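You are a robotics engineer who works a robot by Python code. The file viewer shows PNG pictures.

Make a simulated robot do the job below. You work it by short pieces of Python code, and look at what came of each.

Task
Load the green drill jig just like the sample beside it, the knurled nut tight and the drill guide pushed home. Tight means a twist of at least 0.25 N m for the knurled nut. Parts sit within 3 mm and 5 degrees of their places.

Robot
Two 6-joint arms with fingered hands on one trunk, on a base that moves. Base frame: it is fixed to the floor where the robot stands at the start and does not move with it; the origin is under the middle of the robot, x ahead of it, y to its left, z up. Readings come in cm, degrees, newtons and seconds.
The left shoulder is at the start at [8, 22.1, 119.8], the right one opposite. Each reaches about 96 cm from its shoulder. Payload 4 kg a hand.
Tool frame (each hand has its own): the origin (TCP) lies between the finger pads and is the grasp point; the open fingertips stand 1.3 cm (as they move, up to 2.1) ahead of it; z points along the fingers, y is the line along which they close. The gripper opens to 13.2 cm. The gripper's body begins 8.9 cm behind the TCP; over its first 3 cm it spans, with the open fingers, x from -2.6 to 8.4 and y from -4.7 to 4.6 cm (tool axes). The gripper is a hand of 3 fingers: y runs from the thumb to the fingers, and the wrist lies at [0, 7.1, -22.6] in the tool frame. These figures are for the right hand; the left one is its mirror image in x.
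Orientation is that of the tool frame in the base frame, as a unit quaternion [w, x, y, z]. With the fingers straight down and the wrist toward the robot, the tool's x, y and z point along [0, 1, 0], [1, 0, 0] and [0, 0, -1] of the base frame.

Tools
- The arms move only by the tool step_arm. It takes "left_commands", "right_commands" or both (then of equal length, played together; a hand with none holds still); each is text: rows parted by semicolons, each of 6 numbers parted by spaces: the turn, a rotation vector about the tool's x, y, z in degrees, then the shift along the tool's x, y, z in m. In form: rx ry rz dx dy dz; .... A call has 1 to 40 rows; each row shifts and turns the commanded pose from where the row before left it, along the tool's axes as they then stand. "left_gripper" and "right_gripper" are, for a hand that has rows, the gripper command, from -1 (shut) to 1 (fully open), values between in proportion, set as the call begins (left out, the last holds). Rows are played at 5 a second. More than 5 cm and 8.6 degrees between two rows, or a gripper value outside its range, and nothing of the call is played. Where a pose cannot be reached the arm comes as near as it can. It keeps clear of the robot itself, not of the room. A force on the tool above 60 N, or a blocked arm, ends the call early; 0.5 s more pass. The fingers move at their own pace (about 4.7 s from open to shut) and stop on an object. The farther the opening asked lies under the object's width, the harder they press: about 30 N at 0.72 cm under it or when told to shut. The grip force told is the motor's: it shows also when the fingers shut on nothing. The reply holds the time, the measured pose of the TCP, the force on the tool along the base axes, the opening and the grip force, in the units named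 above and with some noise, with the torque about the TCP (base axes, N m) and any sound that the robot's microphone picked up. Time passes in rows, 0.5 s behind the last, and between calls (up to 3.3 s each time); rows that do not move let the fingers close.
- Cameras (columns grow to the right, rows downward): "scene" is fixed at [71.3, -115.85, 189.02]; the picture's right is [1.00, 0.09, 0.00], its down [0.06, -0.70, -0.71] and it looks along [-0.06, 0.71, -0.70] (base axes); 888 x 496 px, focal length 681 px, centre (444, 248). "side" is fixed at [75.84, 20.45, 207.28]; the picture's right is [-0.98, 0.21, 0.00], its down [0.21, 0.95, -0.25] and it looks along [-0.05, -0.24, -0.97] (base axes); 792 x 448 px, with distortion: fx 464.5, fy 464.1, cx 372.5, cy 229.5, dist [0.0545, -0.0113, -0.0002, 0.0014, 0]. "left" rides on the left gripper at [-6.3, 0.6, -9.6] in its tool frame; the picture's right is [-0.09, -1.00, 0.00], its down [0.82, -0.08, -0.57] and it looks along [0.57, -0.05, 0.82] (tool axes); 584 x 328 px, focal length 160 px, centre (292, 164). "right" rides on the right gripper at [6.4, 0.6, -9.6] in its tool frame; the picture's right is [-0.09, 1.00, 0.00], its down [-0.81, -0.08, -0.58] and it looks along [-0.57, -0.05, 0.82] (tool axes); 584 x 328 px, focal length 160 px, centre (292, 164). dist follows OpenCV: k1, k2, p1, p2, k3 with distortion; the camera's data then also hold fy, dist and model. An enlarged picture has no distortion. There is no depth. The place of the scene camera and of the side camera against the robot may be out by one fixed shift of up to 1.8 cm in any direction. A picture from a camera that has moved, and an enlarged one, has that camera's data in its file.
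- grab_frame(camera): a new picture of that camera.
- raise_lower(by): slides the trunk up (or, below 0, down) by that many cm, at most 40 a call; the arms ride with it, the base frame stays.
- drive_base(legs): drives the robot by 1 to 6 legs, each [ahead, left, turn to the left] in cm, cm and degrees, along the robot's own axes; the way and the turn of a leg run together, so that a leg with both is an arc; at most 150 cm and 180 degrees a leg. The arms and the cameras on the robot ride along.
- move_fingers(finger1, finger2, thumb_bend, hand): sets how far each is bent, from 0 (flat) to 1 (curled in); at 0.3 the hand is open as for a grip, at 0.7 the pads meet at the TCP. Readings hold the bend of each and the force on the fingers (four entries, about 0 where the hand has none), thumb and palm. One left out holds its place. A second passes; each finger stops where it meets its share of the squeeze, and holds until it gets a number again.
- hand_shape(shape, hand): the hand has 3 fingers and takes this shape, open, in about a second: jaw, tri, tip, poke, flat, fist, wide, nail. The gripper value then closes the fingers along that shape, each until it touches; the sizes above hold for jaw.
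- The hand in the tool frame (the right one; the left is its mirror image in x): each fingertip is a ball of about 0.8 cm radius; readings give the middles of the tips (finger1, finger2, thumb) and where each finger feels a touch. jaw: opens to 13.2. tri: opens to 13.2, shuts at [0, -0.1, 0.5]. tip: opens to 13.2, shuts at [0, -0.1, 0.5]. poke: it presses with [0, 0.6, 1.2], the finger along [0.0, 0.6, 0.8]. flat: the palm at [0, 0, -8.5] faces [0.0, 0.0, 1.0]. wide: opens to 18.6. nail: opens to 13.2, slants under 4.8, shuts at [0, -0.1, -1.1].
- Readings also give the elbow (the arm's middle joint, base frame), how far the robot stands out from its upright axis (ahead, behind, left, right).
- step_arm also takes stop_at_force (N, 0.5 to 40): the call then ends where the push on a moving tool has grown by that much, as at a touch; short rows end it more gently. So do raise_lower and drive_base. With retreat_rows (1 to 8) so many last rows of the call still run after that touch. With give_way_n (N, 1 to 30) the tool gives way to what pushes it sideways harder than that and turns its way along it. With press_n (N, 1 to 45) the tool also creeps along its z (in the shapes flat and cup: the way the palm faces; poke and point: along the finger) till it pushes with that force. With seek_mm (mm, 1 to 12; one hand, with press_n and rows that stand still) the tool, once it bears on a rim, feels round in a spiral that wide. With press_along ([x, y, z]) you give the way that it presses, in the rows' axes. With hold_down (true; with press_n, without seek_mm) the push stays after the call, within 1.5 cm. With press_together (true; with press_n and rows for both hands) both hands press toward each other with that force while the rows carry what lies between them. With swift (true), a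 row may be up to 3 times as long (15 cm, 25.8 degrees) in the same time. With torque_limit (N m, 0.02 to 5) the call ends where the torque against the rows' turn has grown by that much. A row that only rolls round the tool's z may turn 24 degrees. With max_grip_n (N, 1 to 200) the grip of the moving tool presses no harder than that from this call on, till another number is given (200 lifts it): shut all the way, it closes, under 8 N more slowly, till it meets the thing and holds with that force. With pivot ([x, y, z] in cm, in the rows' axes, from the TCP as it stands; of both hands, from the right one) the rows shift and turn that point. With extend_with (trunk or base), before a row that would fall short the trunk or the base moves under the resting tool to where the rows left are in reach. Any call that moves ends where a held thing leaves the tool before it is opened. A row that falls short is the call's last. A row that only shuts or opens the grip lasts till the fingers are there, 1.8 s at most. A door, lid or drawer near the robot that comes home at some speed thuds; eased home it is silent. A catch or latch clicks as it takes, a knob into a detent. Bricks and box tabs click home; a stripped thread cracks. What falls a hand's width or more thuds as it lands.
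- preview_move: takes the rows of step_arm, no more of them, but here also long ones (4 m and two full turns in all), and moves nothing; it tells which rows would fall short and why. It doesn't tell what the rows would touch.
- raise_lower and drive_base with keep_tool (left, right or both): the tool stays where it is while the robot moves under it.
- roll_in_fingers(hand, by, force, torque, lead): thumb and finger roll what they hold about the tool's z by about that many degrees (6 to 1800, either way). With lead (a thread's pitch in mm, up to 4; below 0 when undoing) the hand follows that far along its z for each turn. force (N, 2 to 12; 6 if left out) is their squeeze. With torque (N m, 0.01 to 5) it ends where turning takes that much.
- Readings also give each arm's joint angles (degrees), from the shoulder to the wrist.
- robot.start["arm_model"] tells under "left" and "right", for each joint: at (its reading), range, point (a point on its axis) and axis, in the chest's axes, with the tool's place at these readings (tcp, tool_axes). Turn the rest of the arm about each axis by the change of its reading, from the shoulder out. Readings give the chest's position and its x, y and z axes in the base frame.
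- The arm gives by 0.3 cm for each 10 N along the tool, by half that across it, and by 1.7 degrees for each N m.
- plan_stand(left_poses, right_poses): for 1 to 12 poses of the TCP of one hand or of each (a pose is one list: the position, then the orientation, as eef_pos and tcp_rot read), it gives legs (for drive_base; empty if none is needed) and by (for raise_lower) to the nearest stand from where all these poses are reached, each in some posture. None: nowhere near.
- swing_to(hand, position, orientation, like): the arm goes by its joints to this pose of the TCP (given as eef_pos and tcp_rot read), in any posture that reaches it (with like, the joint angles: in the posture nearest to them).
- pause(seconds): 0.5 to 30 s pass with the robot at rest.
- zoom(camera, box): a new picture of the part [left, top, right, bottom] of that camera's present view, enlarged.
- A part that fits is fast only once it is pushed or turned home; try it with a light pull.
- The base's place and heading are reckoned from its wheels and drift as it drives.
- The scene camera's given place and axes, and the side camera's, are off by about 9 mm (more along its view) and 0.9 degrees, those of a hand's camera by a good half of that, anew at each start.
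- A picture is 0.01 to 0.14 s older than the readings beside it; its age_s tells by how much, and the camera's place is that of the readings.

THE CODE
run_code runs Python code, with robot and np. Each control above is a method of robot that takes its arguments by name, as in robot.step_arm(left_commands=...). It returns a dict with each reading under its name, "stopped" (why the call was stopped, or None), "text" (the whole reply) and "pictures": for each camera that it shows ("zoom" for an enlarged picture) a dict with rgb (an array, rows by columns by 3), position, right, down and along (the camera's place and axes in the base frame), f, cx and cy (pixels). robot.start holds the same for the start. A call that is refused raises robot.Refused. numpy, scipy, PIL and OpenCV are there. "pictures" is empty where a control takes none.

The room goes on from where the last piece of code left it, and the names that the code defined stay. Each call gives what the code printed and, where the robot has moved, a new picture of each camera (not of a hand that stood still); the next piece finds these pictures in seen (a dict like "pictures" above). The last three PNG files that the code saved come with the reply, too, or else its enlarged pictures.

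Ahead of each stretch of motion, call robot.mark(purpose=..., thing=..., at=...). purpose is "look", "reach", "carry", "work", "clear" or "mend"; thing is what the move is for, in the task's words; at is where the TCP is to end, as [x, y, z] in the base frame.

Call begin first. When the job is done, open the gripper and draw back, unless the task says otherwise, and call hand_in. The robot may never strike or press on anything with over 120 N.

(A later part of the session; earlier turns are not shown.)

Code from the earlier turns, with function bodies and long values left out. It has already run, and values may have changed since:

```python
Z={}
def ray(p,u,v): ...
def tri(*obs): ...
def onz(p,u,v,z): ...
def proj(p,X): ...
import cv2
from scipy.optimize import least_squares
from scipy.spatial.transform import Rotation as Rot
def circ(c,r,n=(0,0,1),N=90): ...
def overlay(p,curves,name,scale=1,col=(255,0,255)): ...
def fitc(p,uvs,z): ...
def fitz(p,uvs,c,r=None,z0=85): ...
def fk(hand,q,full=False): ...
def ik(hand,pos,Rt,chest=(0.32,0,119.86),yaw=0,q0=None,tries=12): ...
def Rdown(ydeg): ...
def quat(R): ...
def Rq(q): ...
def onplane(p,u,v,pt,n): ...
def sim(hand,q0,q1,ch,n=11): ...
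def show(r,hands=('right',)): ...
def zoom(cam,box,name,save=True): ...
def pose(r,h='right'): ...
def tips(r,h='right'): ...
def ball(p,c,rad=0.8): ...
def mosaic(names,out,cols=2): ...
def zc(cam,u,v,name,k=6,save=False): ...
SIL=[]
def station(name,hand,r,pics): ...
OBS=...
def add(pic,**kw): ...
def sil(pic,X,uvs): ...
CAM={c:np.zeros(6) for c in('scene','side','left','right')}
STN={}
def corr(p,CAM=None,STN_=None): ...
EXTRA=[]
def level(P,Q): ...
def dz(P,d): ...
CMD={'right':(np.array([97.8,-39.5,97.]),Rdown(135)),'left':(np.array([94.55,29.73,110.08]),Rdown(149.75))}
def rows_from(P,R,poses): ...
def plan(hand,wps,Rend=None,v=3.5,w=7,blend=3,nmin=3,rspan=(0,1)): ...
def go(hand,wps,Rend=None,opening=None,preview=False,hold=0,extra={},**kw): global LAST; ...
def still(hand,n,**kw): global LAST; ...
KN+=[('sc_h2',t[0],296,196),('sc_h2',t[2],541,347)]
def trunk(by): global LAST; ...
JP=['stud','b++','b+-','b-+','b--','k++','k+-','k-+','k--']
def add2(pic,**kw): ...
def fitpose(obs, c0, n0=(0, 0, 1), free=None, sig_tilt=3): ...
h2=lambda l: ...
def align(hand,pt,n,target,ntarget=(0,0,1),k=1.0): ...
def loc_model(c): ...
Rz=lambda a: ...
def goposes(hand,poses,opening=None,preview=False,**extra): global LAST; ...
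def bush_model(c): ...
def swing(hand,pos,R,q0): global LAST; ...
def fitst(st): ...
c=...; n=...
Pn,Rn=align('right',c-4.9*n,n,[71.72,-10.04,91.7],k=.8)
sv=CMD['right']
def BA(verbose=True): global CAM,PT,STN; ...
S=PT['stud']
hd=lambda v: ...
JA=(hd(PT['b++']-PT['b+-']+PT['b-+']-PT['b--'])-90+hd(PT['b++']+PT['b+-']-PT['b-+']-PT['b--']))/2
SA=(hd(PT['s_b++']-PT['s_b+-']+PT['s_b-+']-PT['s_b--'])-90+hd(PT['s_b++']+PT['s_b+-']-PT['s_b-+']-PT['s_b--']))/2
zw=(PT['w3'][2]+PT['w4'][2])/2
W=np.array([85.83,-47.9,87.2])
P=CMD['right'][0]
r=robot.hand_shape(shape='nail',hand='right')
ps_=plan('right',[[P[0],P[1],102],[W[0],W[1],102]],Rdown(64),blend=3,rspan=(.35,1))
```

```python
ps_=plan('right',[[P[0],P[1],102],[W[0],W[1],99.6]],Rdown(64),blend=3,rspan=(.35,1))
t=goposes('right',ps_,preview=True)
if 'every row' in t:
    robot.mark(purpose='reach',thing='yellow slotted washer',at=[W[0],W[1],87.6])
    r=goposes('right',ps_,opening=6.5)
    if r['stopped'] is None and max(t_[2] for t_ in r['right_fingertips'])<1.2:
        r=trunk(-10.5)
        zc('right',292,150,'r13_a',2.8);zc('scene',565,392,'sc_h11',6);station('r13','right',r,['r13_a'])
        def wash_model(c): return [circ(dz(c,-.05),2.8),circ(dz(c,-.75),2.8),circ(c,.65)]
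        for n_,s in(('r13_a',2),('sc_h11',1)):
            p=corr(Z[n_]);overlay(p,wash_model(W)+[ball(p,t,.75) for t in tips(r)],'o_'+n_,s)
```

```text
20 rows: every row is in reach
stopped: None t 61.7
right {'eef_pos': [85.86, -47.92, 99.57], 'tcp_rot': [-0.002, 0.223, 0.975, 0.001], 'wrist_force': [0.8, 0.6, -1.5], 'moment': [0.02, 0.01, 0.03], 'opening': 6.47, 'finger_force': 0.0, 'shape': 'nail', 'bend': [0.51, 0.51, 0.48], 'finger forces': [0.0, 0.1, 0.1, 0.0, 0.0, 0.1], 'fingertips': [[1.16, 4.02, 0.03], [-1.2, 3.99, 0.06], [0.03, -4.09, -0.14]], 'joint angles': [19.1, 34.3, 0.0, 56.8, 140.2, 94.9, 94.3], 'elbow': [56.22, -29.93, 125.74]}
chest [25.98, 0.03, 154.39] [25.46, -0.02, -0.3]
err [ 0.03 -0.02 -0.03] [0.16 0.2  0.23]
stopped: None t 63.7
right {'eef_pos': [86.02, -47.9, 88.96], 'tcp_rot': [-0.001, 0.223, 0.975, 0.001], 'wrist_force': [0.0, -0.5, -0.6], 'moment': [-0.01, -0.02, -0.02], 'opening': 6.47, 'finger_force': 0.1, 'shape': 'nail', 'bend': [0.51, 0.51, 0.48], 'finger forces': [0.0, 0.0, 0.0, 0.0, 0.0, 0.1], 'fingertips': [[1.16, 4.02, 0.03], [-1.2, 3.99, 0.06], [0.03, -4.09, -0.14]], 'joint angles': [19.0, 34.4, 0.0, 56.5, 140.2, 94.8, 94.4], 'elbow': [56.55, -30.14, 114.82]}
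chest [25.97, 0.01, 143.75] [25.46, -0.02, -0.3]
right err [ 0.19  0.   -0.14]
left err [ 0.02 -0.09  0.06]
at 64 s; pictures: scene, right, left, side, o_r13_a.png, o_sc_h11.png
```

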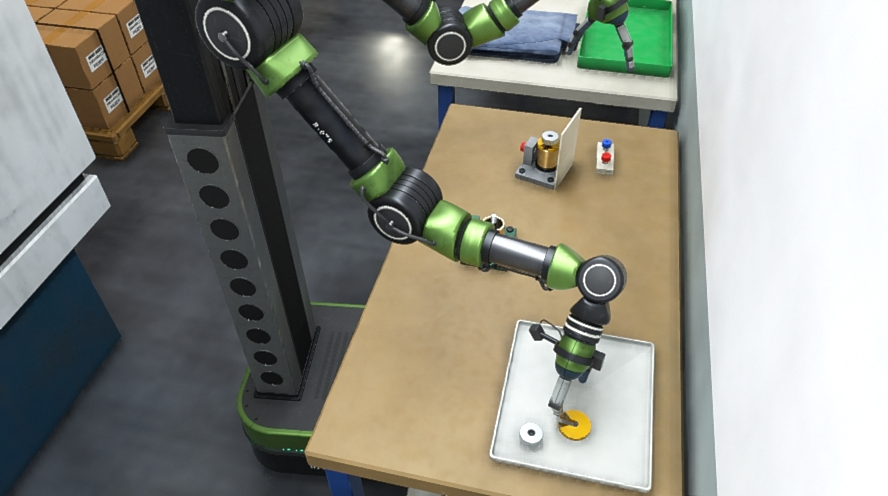

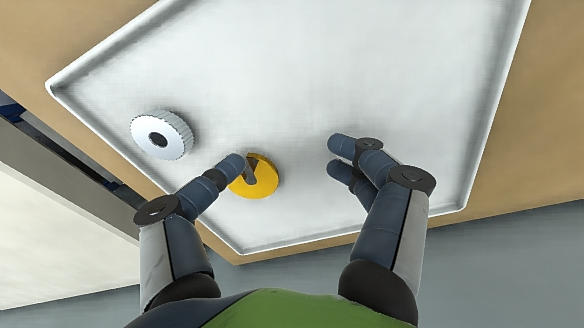

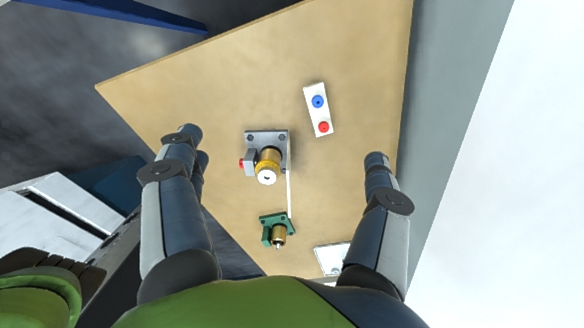

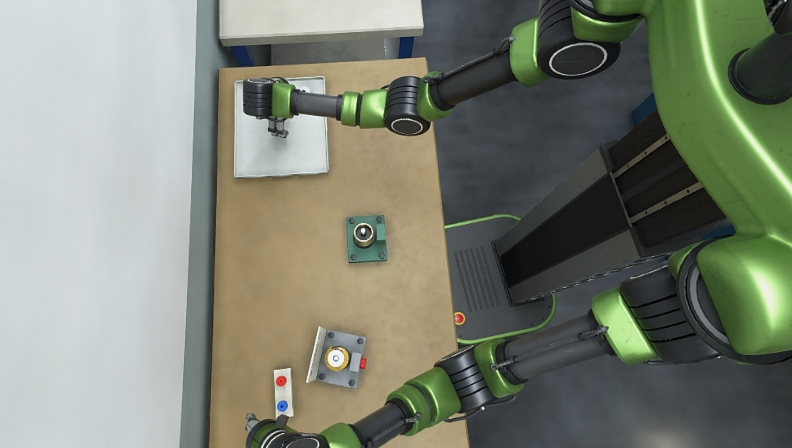

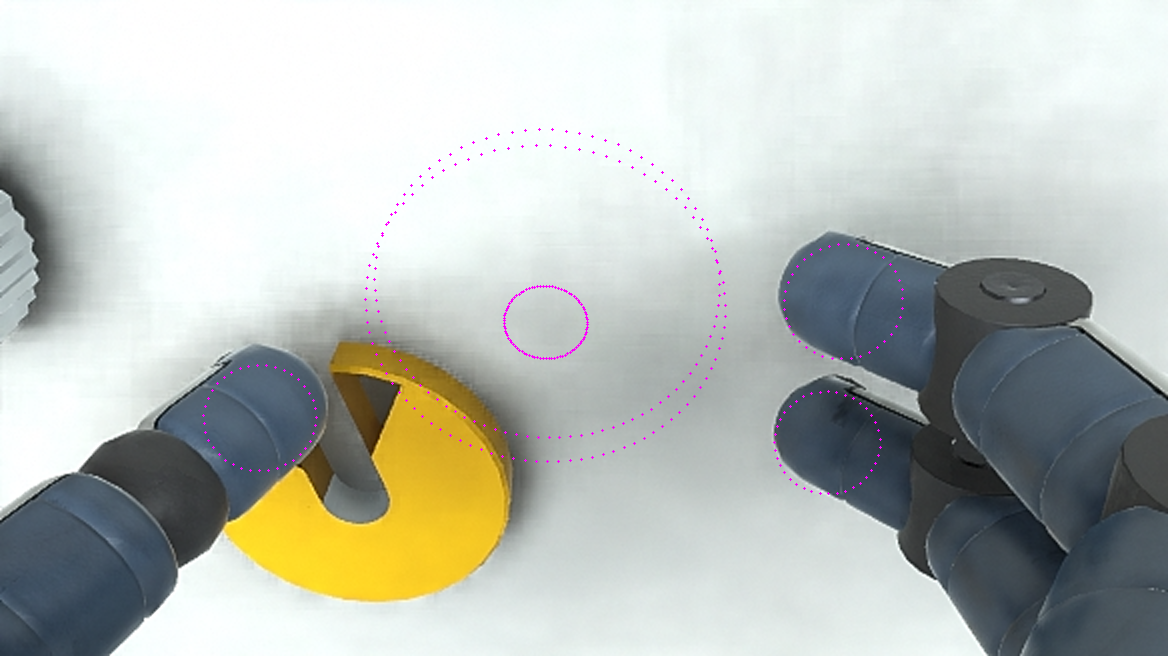

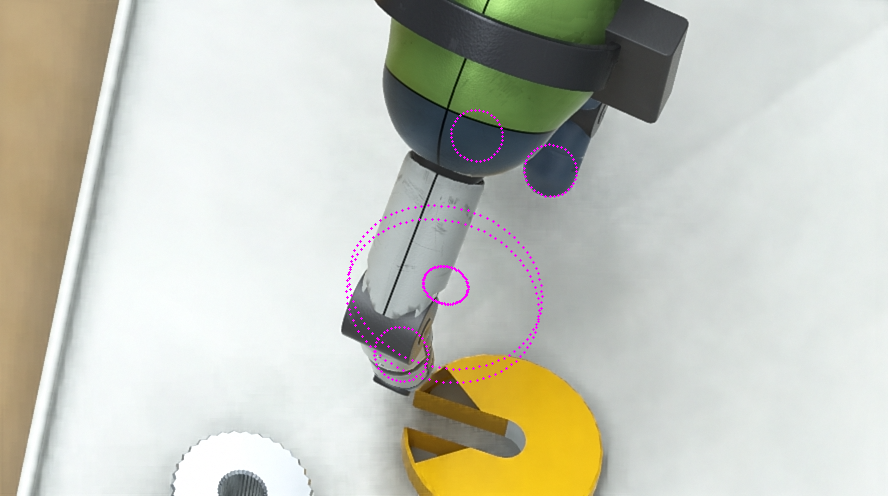

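```python
zc('right',250,176,'r13_b',5);zc('scene',560,425,'sc_h12',6);zc('right',165,135,'r13_n',5);Z['r13_b']['st']='r13';Z['r13_n']['st']='r13'
overlay(corr(Z['r13_b']),[],'o1',2);overlay(corr(Z['sc_h12']),[PT['nut']],'o2',1);overlay(corr(Z['r13_n']),[PT['nut']],'o3',2)
print(r['text'][-600:])
```

```text
oment: [-0.01, -0.02, -0.02]
right_opening: 6.47
right_finger_force: 0.1
right_shape: nail
right_bend: [0.51, 0.51, 0.48]
right_finger forces: [0.0, 0.0, 0.0, 0.0, 0.0, 0.1]
right_fingertips: [[1.16, 4.02, 0.03], [-1.2, 3.99, 0.06], [0.03, -4.09, -0.14]]
right_joint angles: [19.0, 34.4, 0.0, 56.5, 140.2, 94.8, 94.4]
right_elbow: [56.55, -30.14, 114.82]
trunk travel left (down, up): [-69.1, 14.9]
robot x, y, heading: [25.46, -0.02, -0.3]
stands out: [76.8, 29.0, 38.9, 55.1]
chest position: [25.97, 0.01, 143.75]
chest axes: [[1.0, -0.0048, -0.0032], [0.0048, 1.0, 0.0002], [0.0032, -0.0002, 1.0]]
at 64 s; pictures: o1.png, o2.png, o3.png
```

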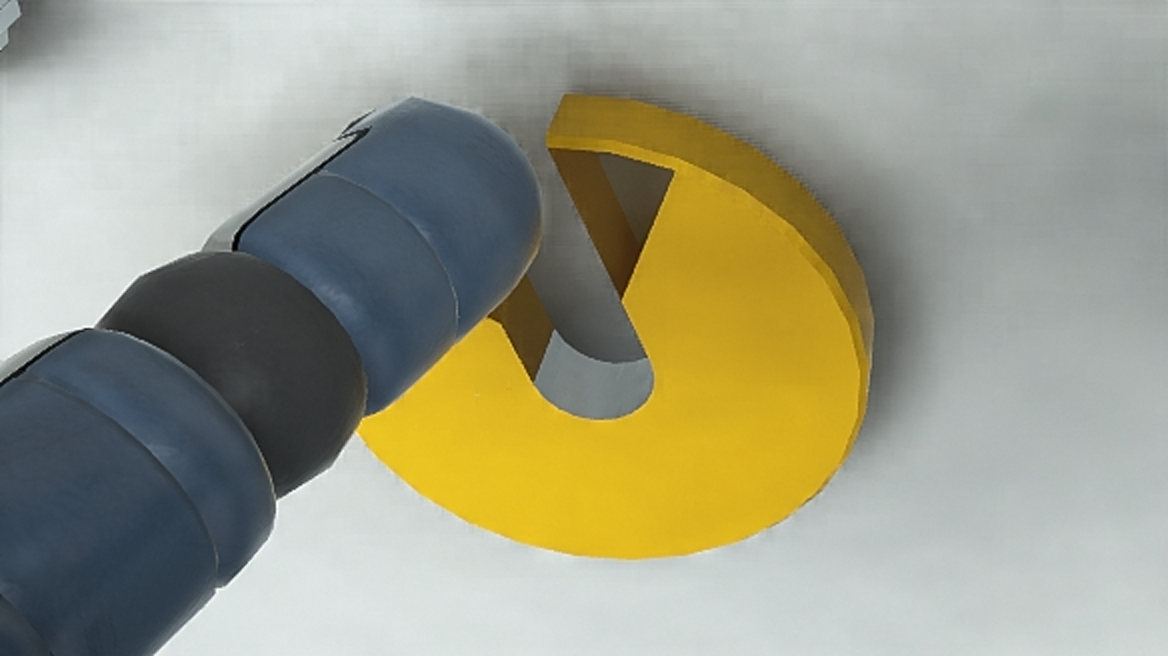

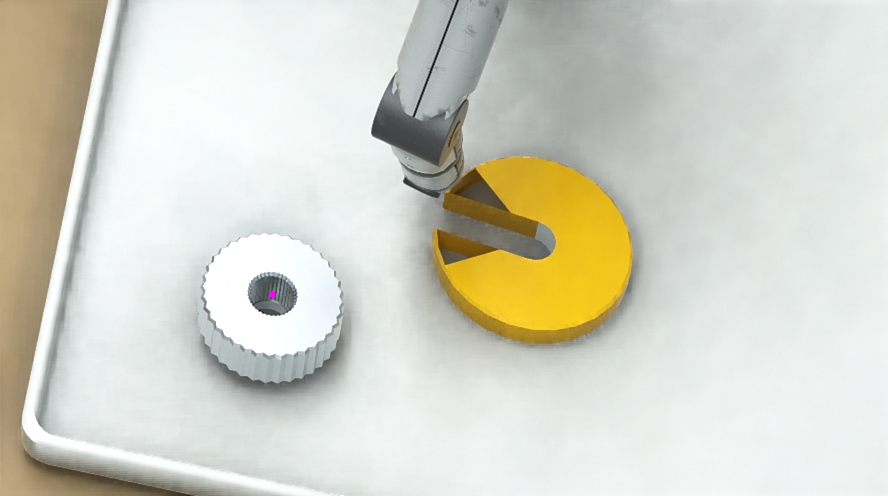

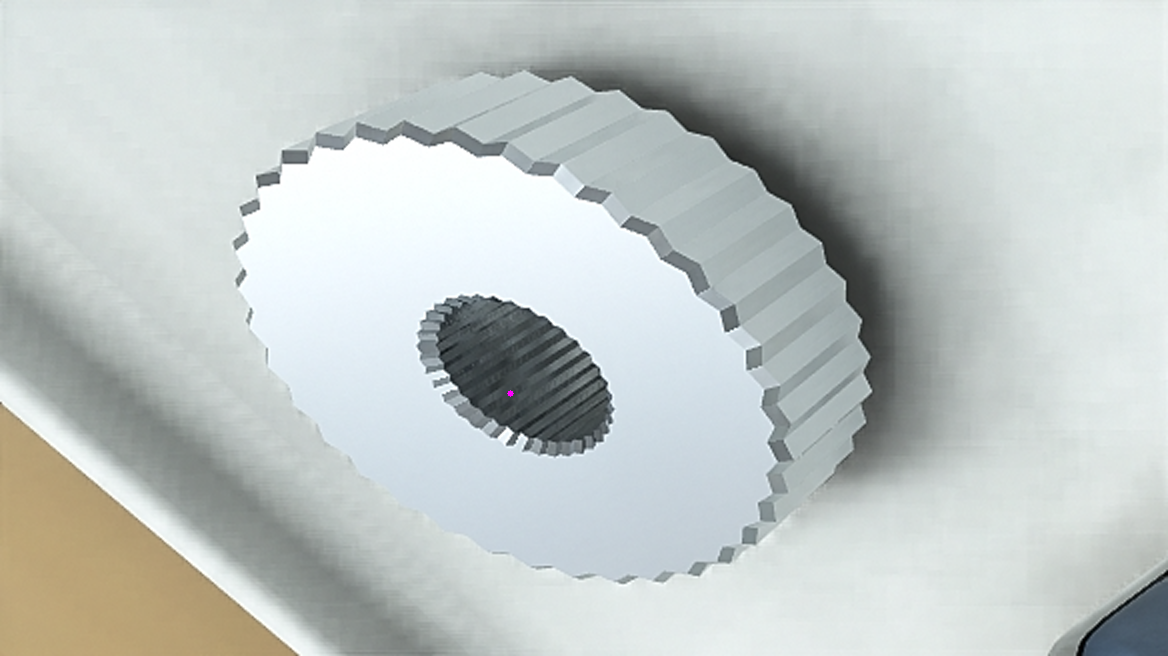

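```python
add2('r13_n',nut=(517,376));add2('r13_b',v2=(548,148),v4=(675,170));add('sc_h12',v2=(445,192),v4=(476,168),nut=(272.5,294))
BA(['nut','v2','v4','stud'])
p=corr(Z['sc_h12'])
a=fitc(p,[(520,156),(633,250),(545,330),(445,268),(600,187),(480,311),(610,303)],87.13);print(a)
print(fitc(corr(Z['r13_b']),h2([(630,559),(867,385),(800,236),(450,514),(800,508),(620,142)]),87.13))
print('slot',hd(onz(p,476,168,87.18)-onz(p,445,265,87.18))+90,hd(onz(p,445,192,87.18)-onz(p,537,222,87.18)),hd(onz(corr(Z['r13_b']),548/2,148/2,87.18)-onz(corr(Z['r13_b']),650/2,358/2,87.18)))
```

```text
cost 43.07855605245503 486 [('left', array([ 0.8,  0.7, -0.4, -1.3,  0. , -2. ]))] {'scene': array([ 0.3 ,  0.54, -0.18, -0.06, -0.95,  0.71]), 'side': array([-0.49,  0.05,  0.16, -0.28, -1.04, -0.15]), 'left': array([ 0.31,  0.3 , -0.18, -0.65,  0.  , -1.02]), 'right': array([ 0.41,  0.13, -0.57,  0.44,  0.49, -0.72])}
nut [ 79.78 -55.73  88.12]
v2 [ 84.87 -51.46  87.19]
v4 [ 85.69 -50.62  87.17]
stud [ 71.7  -10.01  95.67]
(array([ 87.25, -52.86,   2.78]), np.float64(0.055181078603631306))
(array([ 87.19, -52.84,   2.79]), np.float64(0.005517395656943425))
slot 162.77855508452907 163.18858528200408 163.3019145635537
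at 64 s; pictures: none, as the robot has not moved
```

```python
W=np.array([87.22,-52.85,87.18])
g=[W[0]-.05,W[1],87.65]
robot.mark(purpose='reach',thing='yellow slotted washer',at=[g[0],g[1],87.2])
r=go('right',[[g[0],g[1],89.2],g],Rdown(68),blend=1,nmin=7,rspan=(0,.7))
zc('right',292,150,'r14_a',2.8);zc('scene',575,420,'sc_h13',6);station('r14','right',r,['r14_a'])
for n_,s in(('r14_a',2),('sc_h13',1)):
    p=corr(Z[n_]);overlay(p,wash_model(W)+[ball(p,t,.75) for t in tips(r)],'o_'+n_,s)
```

```text
stopped: None t 65.5
right {'eef_pos': [87.42, -52.96, 87.58], 'tcp_rot': [0.0, 0.189, 0.982, 0.001], 'wrist_force': [-0.2, 0.2, -0.6], 'moment': [0.01, 0.01, 0.02], 'opening': 6.47, 'finger_force': 0.1, 'shape': 'nail', 'bend': [0.51, 0.51, 0.48], 'finger forces': [0.2, 0.1, 0.1, 0.0, 0.1, 0.0], 'fingertips': [[1.16, 4.02, 0.03], [-1.2, 3.99, 0.06], [0.03, -4.09, -0.14]], 'joint angles': [23.1, 41.6, 0.0, 41.5, 139.8, 83.7, 93.4], 'elbow': [58.85, -32.95, 117.93]}
chest [26.01, -0.02, 143.75] [25.46, -0.02, -0.3]
err [ 0.25 -0.11 -0.07] [ 0.11 -0.02  0.21]
at 66 s; pictures: scene, right, side, o_r14_a.png, o_sc_h13.png
```

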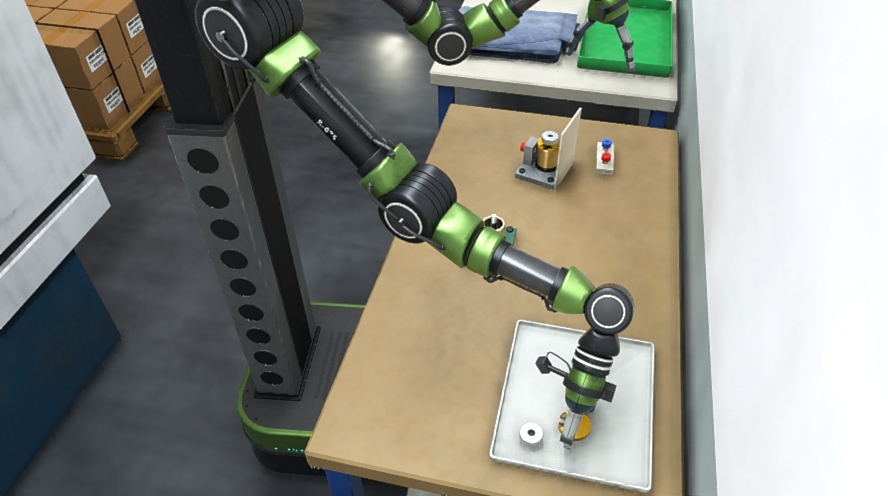

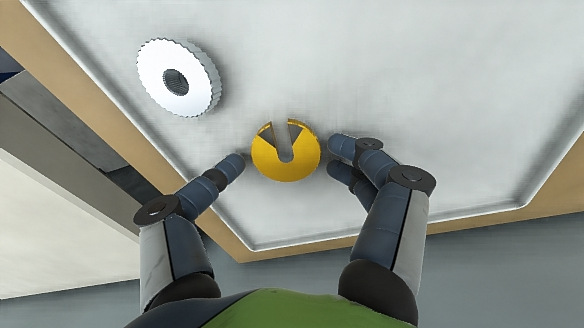

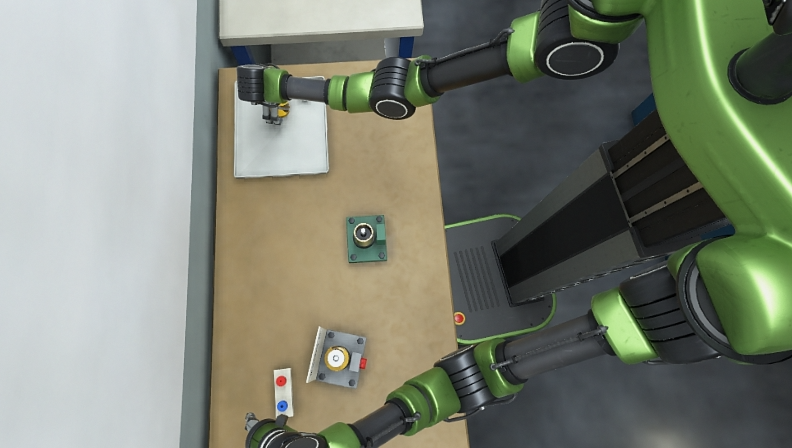

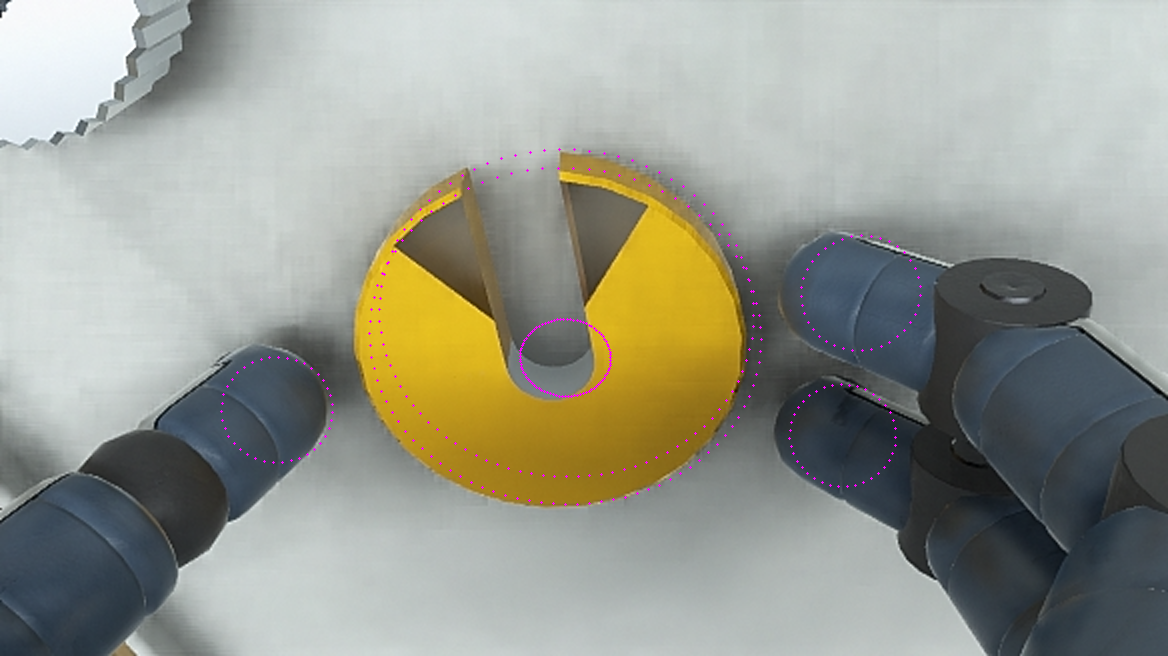

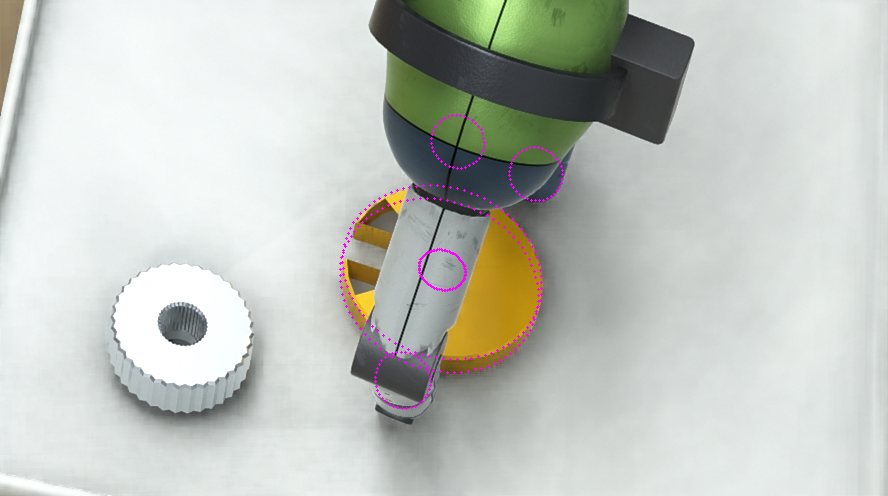

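```python
r=still('right',5,press_n=3)
r=still('right',9,right_gripper=-1,max_grip_n=7,press_n=3)
CMD['right']=(np.array([g[0],g[1],r['right_eef_pos'][2]-.05]),Rdown(68))
zc('right',292,160,'r15_a',3.5);zc('scene',575,420,'sc_h14',6);station('r15','right',r,['r15_a'])
for n_,s in(('r15_a',2),('sc_h14',1)):
    p=corr(Z[n_]);overlay(p,wash_model(W),'o_'+n_,s)
```

```text
stopped: None t 66.7
right {'eef_pos': [87.42, -52.91, 87.35], 'tcp_rot': [0.0, 0.189, 0.982, 0.002], 'wrist_force': [0.5, 0.4, 3.1], 'mean force': [0.07, -0.05, 1.41], 'moment': [0.08, -0.03, -0.01], 'opening': 6.46, 'finger_force': 0.0, 'shape': 'nail', 'bend': [0.51, 0.51, 0.48], 'finger forces': [1.1, 1.5, 0.1, 0.1, 0.4, 0.0], 'fingertips': [[1.16, 4.02, 0.03], [-1.15, 3.99, -0.05], [0.03, -4.09, -0.14]], 'touch': [[1.12, 3.98, 1.05], [-1.06, 3.98, 0.99], [0.14, -4.43, 0.88]], 'joint angles': [23.0, 41.9, 0.0, 40.5, 139.9, 83.1, 93.9], 'elbow': [59.1, -33.0, 118.55]}
chest [25.97, 0.02, 143.75] [25.46, -0.02, -0.3]
stopped: None t 71.9
right {'eef_pos': [87.45, -52.82, 86.96], 'tcp_rot': [0.0, 0.189, 0.982, 0.0], 'wrist_force': [0.2, -1.5, 2.8], 'mean force': [-0.03, -0.33, 1.93], 'moment': [-0.01, 0.0, -0.03], 'opening': 0.03, 'finger_force': 6.9, 'shape': 'nail', 'bend': [0.77, 0.77, 0.6], 'finger forces': [0.0, 0.0, 0.0, 0.0, 0.0, 0.1], 'fingertips': [[1.16, 0.24, -1.21], [-1.13, 0.18, -1.21], [0.02, -0.56, -1.45]], 'joint angles': [23.0, 42.1, 0.0, 39.4, 139.7, 82.4, 94.5], 'elbow': [59.4, -33.22, 118.55]}
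chest [26.0, 0.0, 143.75] [25.46, -0.02, -0.3]
at 72 s; pictures: scene, right, side, o_r15_a.png, o_sc_h14.png
```

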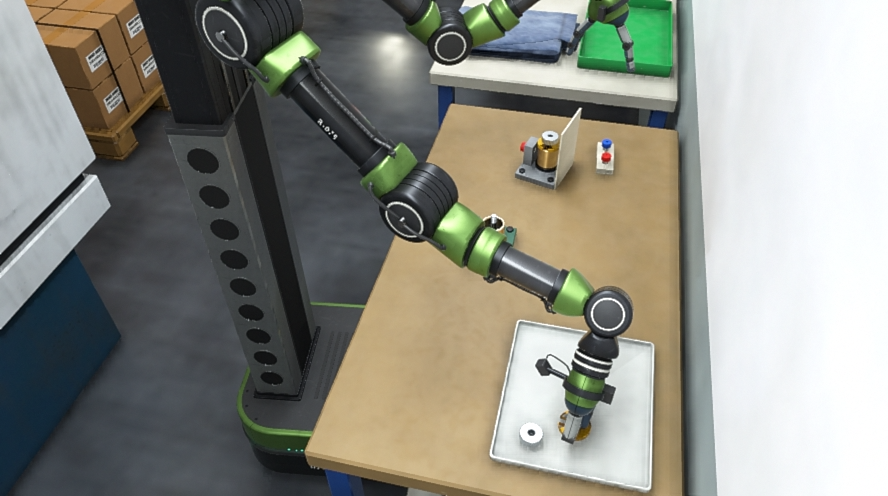

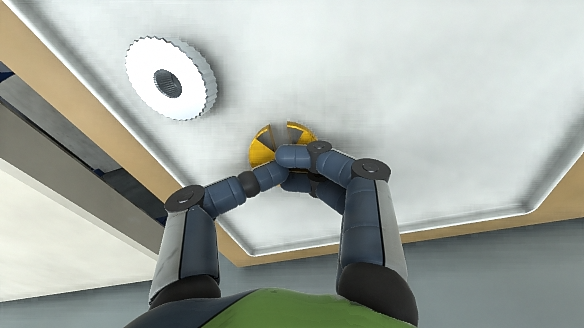

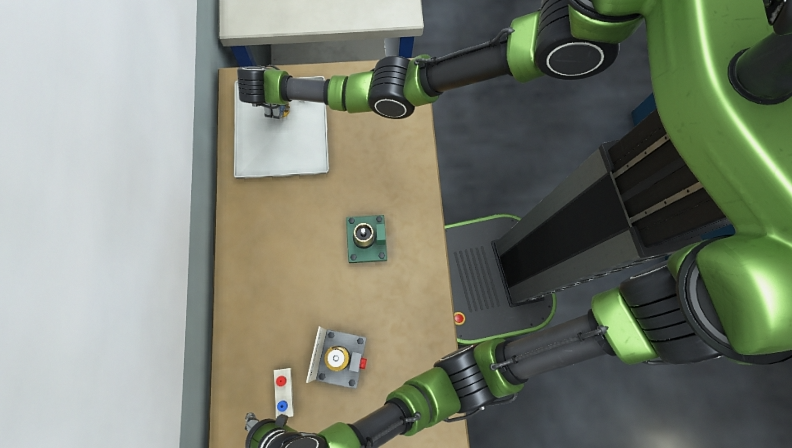

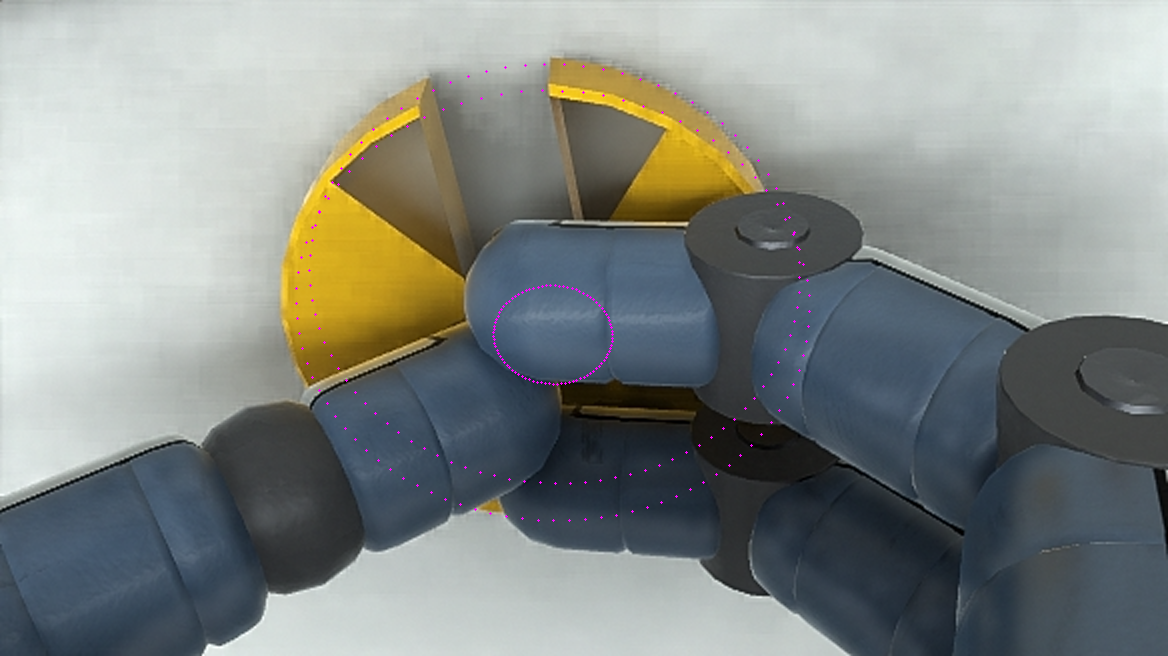

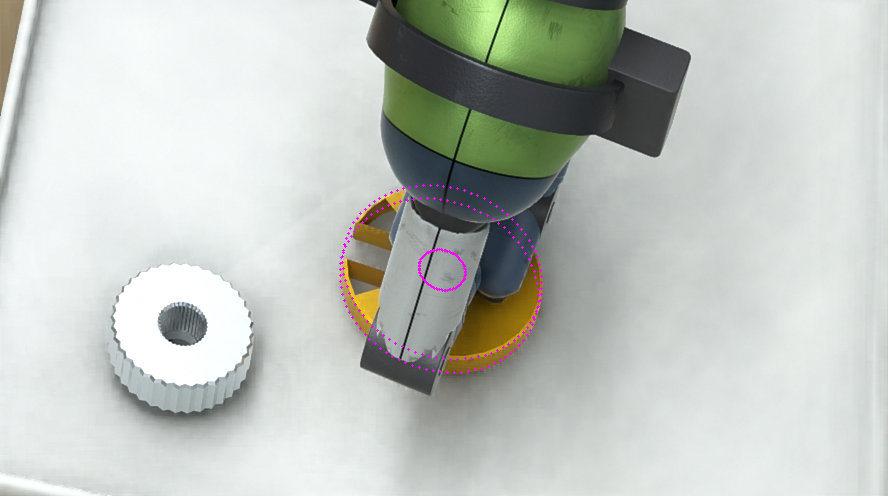

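```python
def toolcam(p,hand='right'):
    sg=1 if hand=='right' else -1
    al=np.array([-.573*sg,-.0535,.8178]);rt=np.array([-.0925,.9957*sg,0]);al/=np.linalg.norm(al);rt-=al*(rt@al);rt/=np.linalg.norm(rt)
    M=cv2.Rodrigues(np.radians(CAM[hand][:3]))[0];q=dict(p)
    q['position']=np.array([6.4 if sg>0 else -6.3,.6,-9.6])+CAM[hand][3:];q['along']=M@al;q['right']=M@rt;q['down']=M@np.cross(al,rt);return q
for nm,dip,pip,nail,tip,thn,thj in [('r4_loc',(903,265),(1150,440),(745,210),(2.29,.49),(303,340),(230,480)),('r10_a',(902,274),(1110,436),(770,229),(2.89,.49),(312,340),(252,468)),('r3_loc',(1101,263),None,(940,195),(4.11,.55),(118,354),(75,515)),('r9_a',(1016,277),None,(897,221),(4.52,.44),(190,350),(150,485)),('r13_a',(1013,285),None,(860,238),(4.02,.03),(215,363),(152,495))]:
    q=toolcam(Z[nm]);f=lambda uv,x:onplane(q,uv[0]/2,uv[1]/2,[x,0,0],[1,0,0])[1:]
    d=f(dip,2.25);print(nm,'tip',tip,'dip',d,'slant',np.degrees(np.arctan2(d[0]-tip[0],tip[1]-d[1])).round(),'pip',pip and f(pip,2.45),'nail',f(nail,1.6),'thumb nail',f(thn,.4),'thumb j',f(thj,0))
zc('scene',600,52,'sc_l2',9,True)
```

```text
r4_loc tip (2.29, 0.49) dip [ 3.59 -1.59] slant 32.0 pip [ 4.45 -4.68] nail [2.49 1.32] thumb nail [-3.09  1.05] thumb j [-3.47 -1.25]
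r10_a tip (2.89, 0.49) dip [ 4.09 -1.65] slant 29.0 pip [ 4.71 -4.88] nail [3.16 1.17] thumb nail [-3.6   1.07] thumb j [-3.84 -1.44]
r3_loc tip (4.11, 0.55) dip [ 4.91 -1.86] slant 18.0 pip None nail [4.39 1.1 ] thumb nail [-4.98  1.01] thumb j [-4.68 -1.48]
r9_a tip (4.52, 0.44) dip [ 5.19 -1.89] slant 16.0 pip None nail [4.88 1.12] thumb nail [-5.46  1.02] thumb j [-5.1  -1.67]
r13_a tip (4.02, 0.03) dip [ 5.1  -2.06] slant 27.0 pip None nail [4.27 0.68] thumb nail [-4.92  0.59] thumb j [-4.98 -1.87]
at 72 s; pictures: sc_l2.png
```

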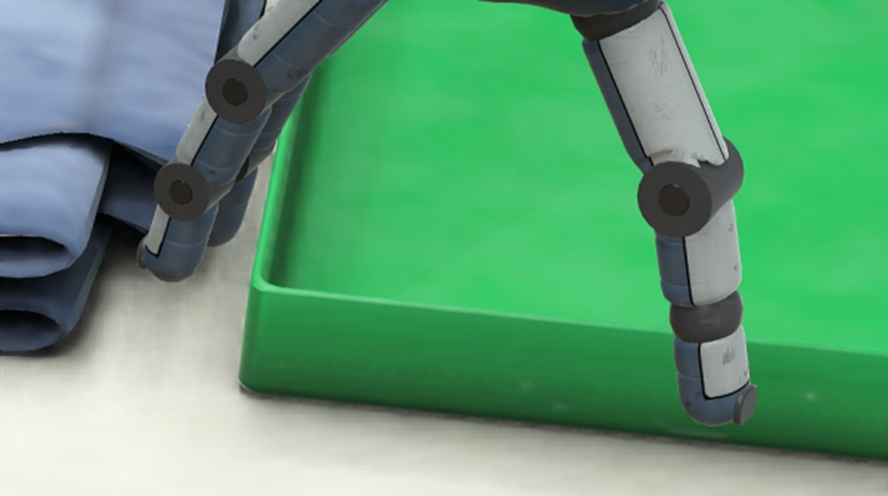

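```python
Rx=lambda a:Rot.from_euler('x',a,degrees=True).as_matrix()
Rw=Rdown(68)@Rx(-1.4);print('thumb dz',(Rw@[0,-3.3,0])[2])
robot.mark(purpose='mend',thing='yellow slotted washer',at=[W[0],W[1],87.85])
r=go('right',[[g[0],g[1],89.0]],Rw,opening=6.2,nmin=3)
r=robot.hand_shape(shape='jaw',hand='right');LAST=r;show(r)
zerr=r['right_eef_pos'][2]-89.0;CMD['right']=(dz(CMD['right'][0],zerr),Rw)
r=go('right',[[g[0]-.08,g[1],88.25]],Rw,opening=6.2,nmin=12)
zc('right',292,150,'r16_a',2.8);station('r16','right',r,['r16_a'])
overlay(corr(Z['r16_a']),wash_model(W),'o1',2)
```

```text
thumb dz -0.0806261879037554
stopped: None t 73.6
right {'eef_pos': [87.42, -52.92, 88.88], 'tcp_rot': [0.001, 0.189, 0.982, 0.012], 'wrist_force': [0.3, -1.0, 0.0], 'moment': [0.03, 0.02, 0.0], 'opening': 6.17, 'finger_force': 0.0, 'shape': 'nail', 'bend': [0.53, 0.53, 0.48], 'finger forces': [0.1, 0.0, 0.0, 0.0, 0.0, 0.1], 'fingertips': [[1.16, 3.91, -0.15], [-1.18, 3.82, -0.11], [0.03, -4.03, -0.28]], 'joint angles': [23.4, 40.7, 0.0, 45.5, 141.3, 85.8, 91.0], 'elbow': [58.47, -33.04, 117.87]}
chest [26.02, -0.02, 143.75] [25.46, -0.02, -0.3]
err [ 0.25 -0.07 -0.12] [0.03 0.15 0.21]
stopped: None t 74.5
right {'eef_pos': [87.42, -52.92, 88.89], 'tcp_rot': [0.001, 0.189, 0.982, 0.012], 'wrist_force': [-0.3, 0.3, -0.2], 'moment': [0.03, 0.02, -0.02], 'opening': 12.84, 'finger_force': 0.1, 'shape': 'jaw', 'bend': [0.32, 0.32, 0.31], 'finger forces': [0.1, 0.0, 0.1, 0.0, 0.0, 0.1], 'fingertips': [[1.27, 7.08, 0.6], [-1.2, 7.05, 0.67], [-0.03, -7.12, 0.46]], 'joint angles': [23.4, 40.7, 0.0, 45.5, 141.3, 85.8, 91.0], 'elbow': [58.47, -33.04, 117.87]}
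chest [26.02, -0.02, 143.75] [25.46, -0.02, -0.3]
stopped: None t 78.5
right {'eef_pos': [87.36, -52.92, 88.4], 'tcp_rot': [0.001, 0.189, 0.982, 0.012], 'wrist_force': [-0.2, -0.6, 0.8], 'moment': [0.01, -0.01, 0.01], 'opening': 6.2, 'finger_force': 0.1, 'shape': 'jaw', 'bend': [0.51, 0.51, 0.51], 'finger forces': [0.1, 0.0, 0.0, 0.0, 0.0, 0.0], 'fingertips': [[1.16, 3.91, 0.54], [-1.18, 3.82, 0.53], [0.02, -4.02, 0.46]], 'joint angles': [23.5, 40.7, 0.0, 44.8, 141.2, 85.2, 91.4], 'elbow': [58.47, -33.04, 117.87]}
chest [26.02, -0.02, 143.75] [25.46, -0.02, -0.3]
err [ 0.27 -0.07  0.15] [0.03 0.15 0.21]
at 79 s; pictures: scene, right, side, o1.png
```

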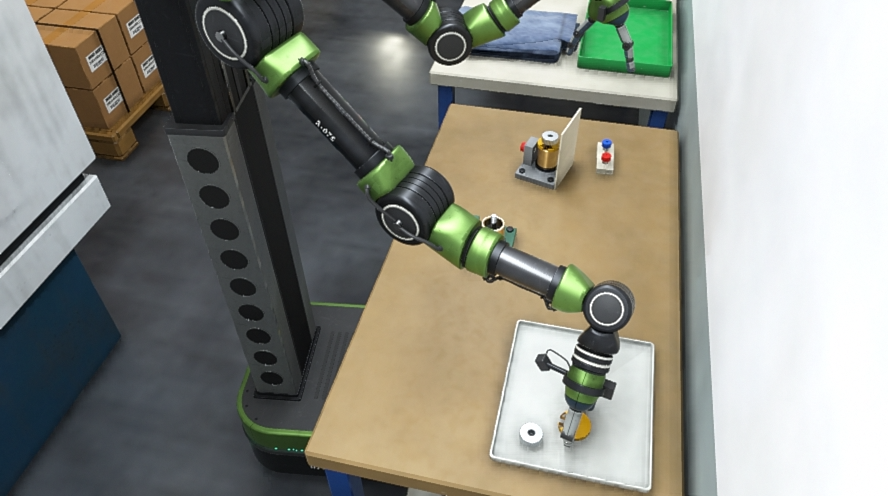

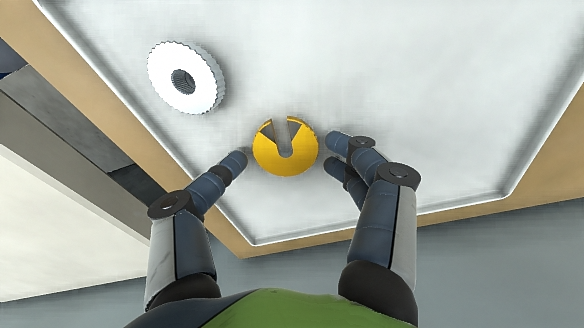

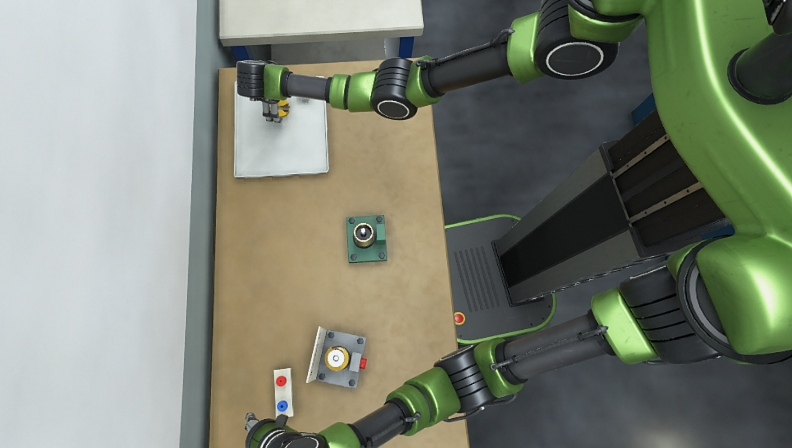

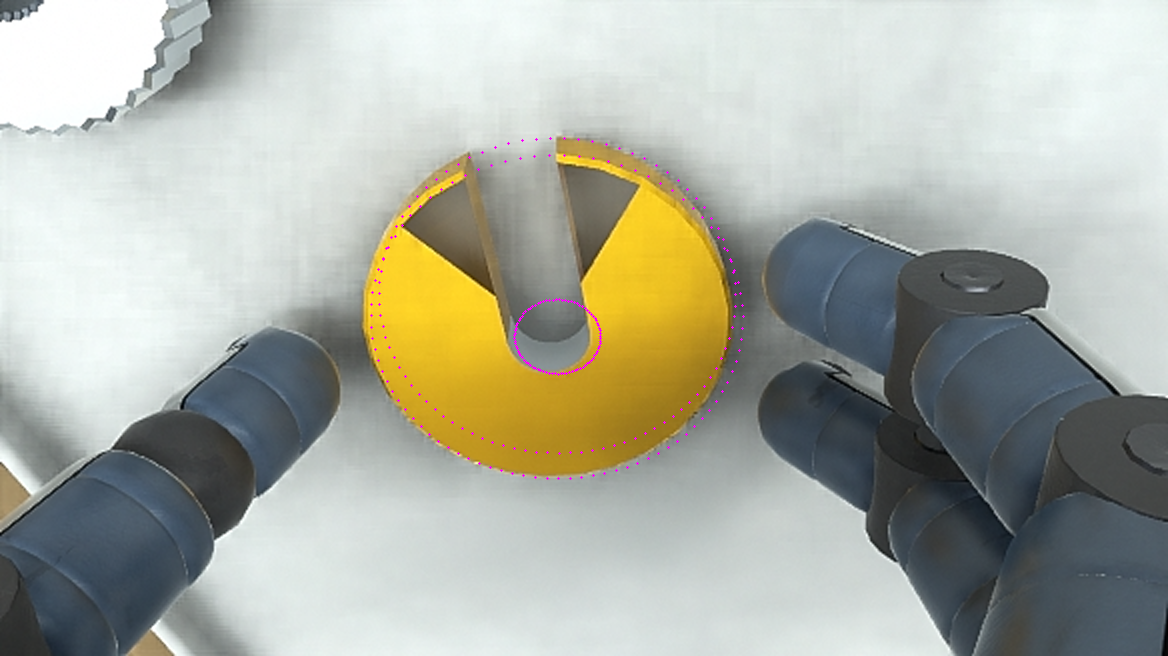

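```python
r=still('right',6,press_n=5)
r=still('right',5,right_gripper=4.2/6.6-1,max_grip_n=10,press_n=5)
zc('right',292,155,'r17_a',3.5);zc('scene',575,420,'sc_h15',6);station('r17','right',r,['r17_a'])
for n_,s in(('r17_a',2),('sc_h15',1)):
    p=corr(Z[n_]);overlay(p,wash_model(W),'o_'+n_,s)
```

```text
stopped: None t 79.9
right {'eef_pos': [87.37, -52.76, 87.91], 'tcp_rot': [0.001, 0.19, 0.982, 0.007], 'wrist_force': [-0.9, 1.0, 6.5], 'mean force': [-0.38, 0.01, 1.77], 'moment': [-0.19, 0.1, -0.08], 'opening': 6.2, 'finger_force': 0.0, 'shape': 'jaw', 'bend': [0.51, 0.51, 0.51], 'finger forces': [0.1, 0.1, 0.0, 0.1, 6.0, 0.0], 'fingertips': [[1.16, 3.91, 0.54], [-1.18, 3.82, 0.53], [0.02, -4.02, 0.46]], 'touch': [None, None, [0.03, -4.4, 1.45]], 'joint angles': [23.3, 41.3, 0.0, 42.5, 140.7, 84.1, 92.8], 'elbow': [58.69, -33.03, 118.18]}
chest [26.0, -0.08, 143.65] [25.46, -0.02, -0.3]
stopped: None t 81.9
right {'eef_pos': [87.4, -52.91, 87.91], 'tcp_rot': [0.002, 0.19, 0.982, 0.008], 'wrist_force': [0.0, -1.1, 4.3], 'mean force': [-0.76, -1.22, 5.14], 'moment': [-0.12, 0.04, -0.01], 'opening': 4.92, 'finger_force': 10.7, 'shape': 'jaw', 'bend': [0.55, 0.56, 0.55], 'finger forces': [4.6, 4.7, 0.0, 0.1, 13.0, 0.1], 'fingertips': [[1.2, 3.33, 0.49], [-1.18, 3.13, 0.56], [-0.01, -3.28, 0.35]], 'touch': [[0.92, 2.72, 0.64], [-0.84, 2.62, 0.6], [-0.05, -3.01, 0.73]], 'joint angles': [23.4, 41.4, 0.0, 42.5, 140.8, 83.9, 92.6], 'elbow': [58.53, -33.25, 118.28]}
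chest [26.03, -0.13, 143.64] [25.46, -0.02, -0.3]
at 82 s; pictures: scene, right, side, o_r17_a.png, o_sc_h15.png
```

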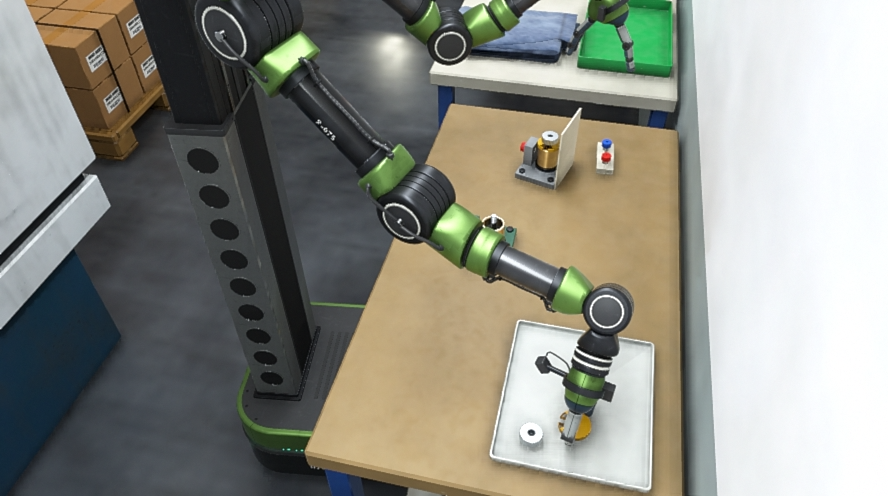

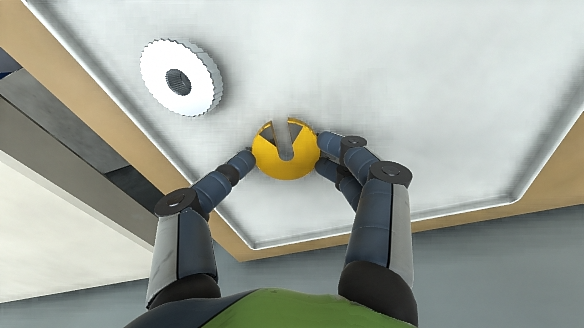

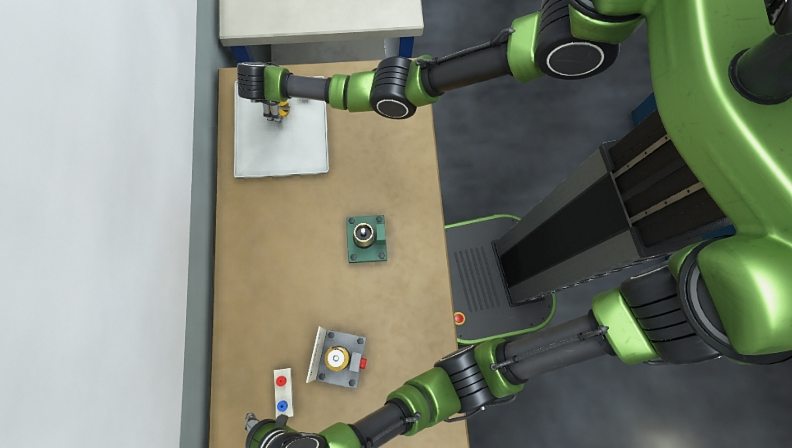

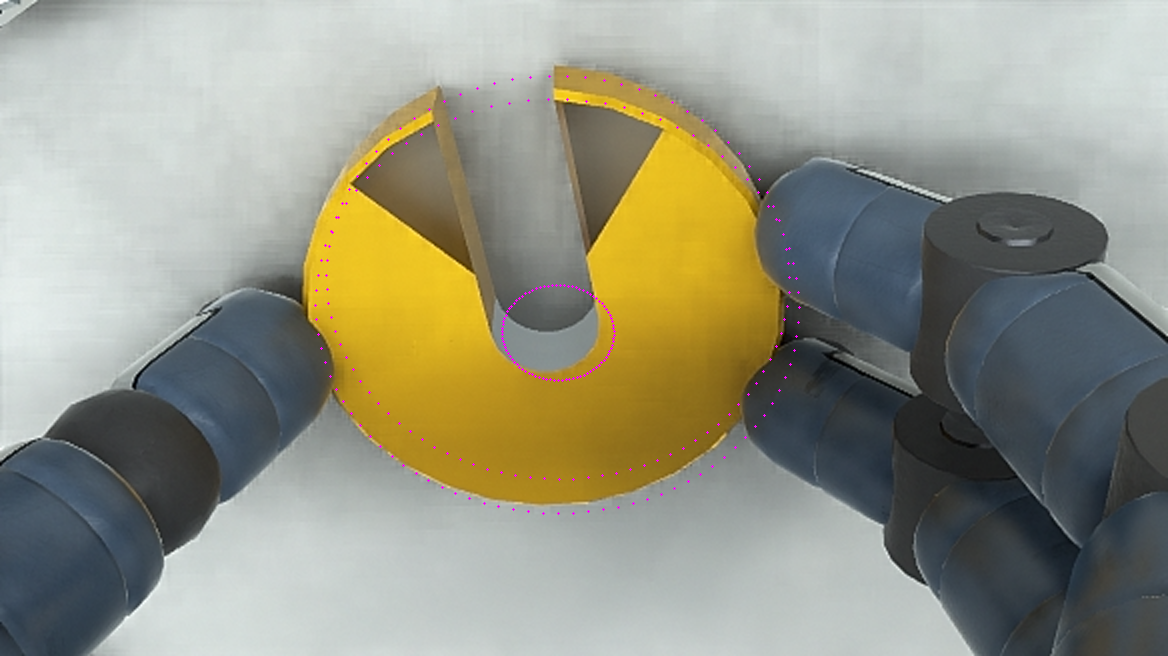

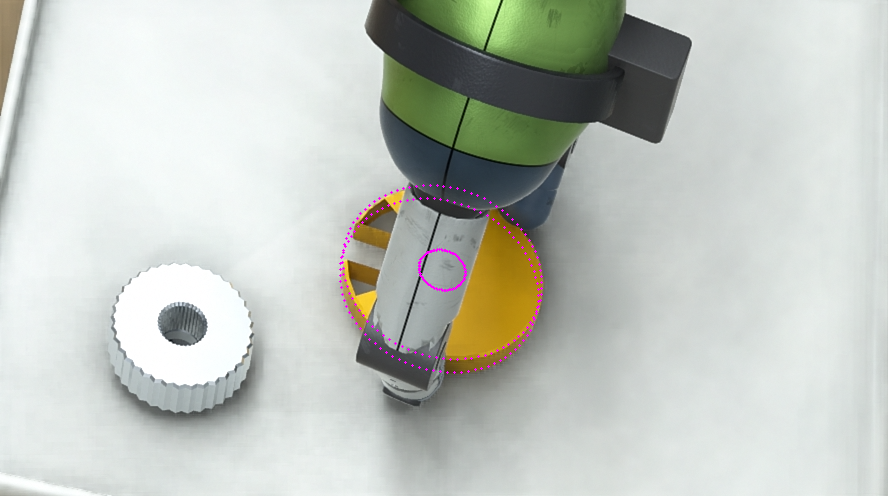

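```python
CMD['right']=(np.array([87.25,-52.88,87.72]),Rw)
robot.mark(purpose='carry',thing='yellow slotted washer',at=[S[0],S[1],94.9])
r=go('right',[[87.25,-52.88,90.3]],nmin=4,hold=1)
zc('right',292,155,'r18_a',3.5);station('r18','right',r,['r18_a']);overlay(Z['r18_a'],[],'o1',2)
```

```text
stopped: None t 83.2
right {'eef_pos': [87.32, -52.85, 90.17], 'tcp_rot': [0.001, 0.189, 0.982, 0.012], 'wrist_force': [1.1, -0.4, -0.5], 'moment': [0.02, 0.01, 0.02], 'opening': 4.88, 'finger_force': 10.1, 'shape': 'jaw', 'bend': [0.55, 0.56, 0.55], 'finger forces': [4.3, 4.6, 0.1, 0.1, 8.9, 0.1], 'fingertips': [[1.2, 3.33, 0.49], [-1.18, 3.13, 0.56], [-0.01, -3.28, 0.35]], 'touch': [[1.01, 2.74, 0.69], [-0.88, 2.59, 0.52], [0.02, -2.74, 0.48]], 'joint angles': [23.4, 39.9, 0.0, 49.2, 141.3, 88.0, 89.2], 'elbow': [58.18, -32.81, 117.25]}
chest [25.99, -0.1, 143.79] [25.46, -0.02, -0.3]
err [ 0.07  0.03 -0.13] [0.03 0.15 0.21]
at 83 s; pictures: scene, right, side, o1.png
```

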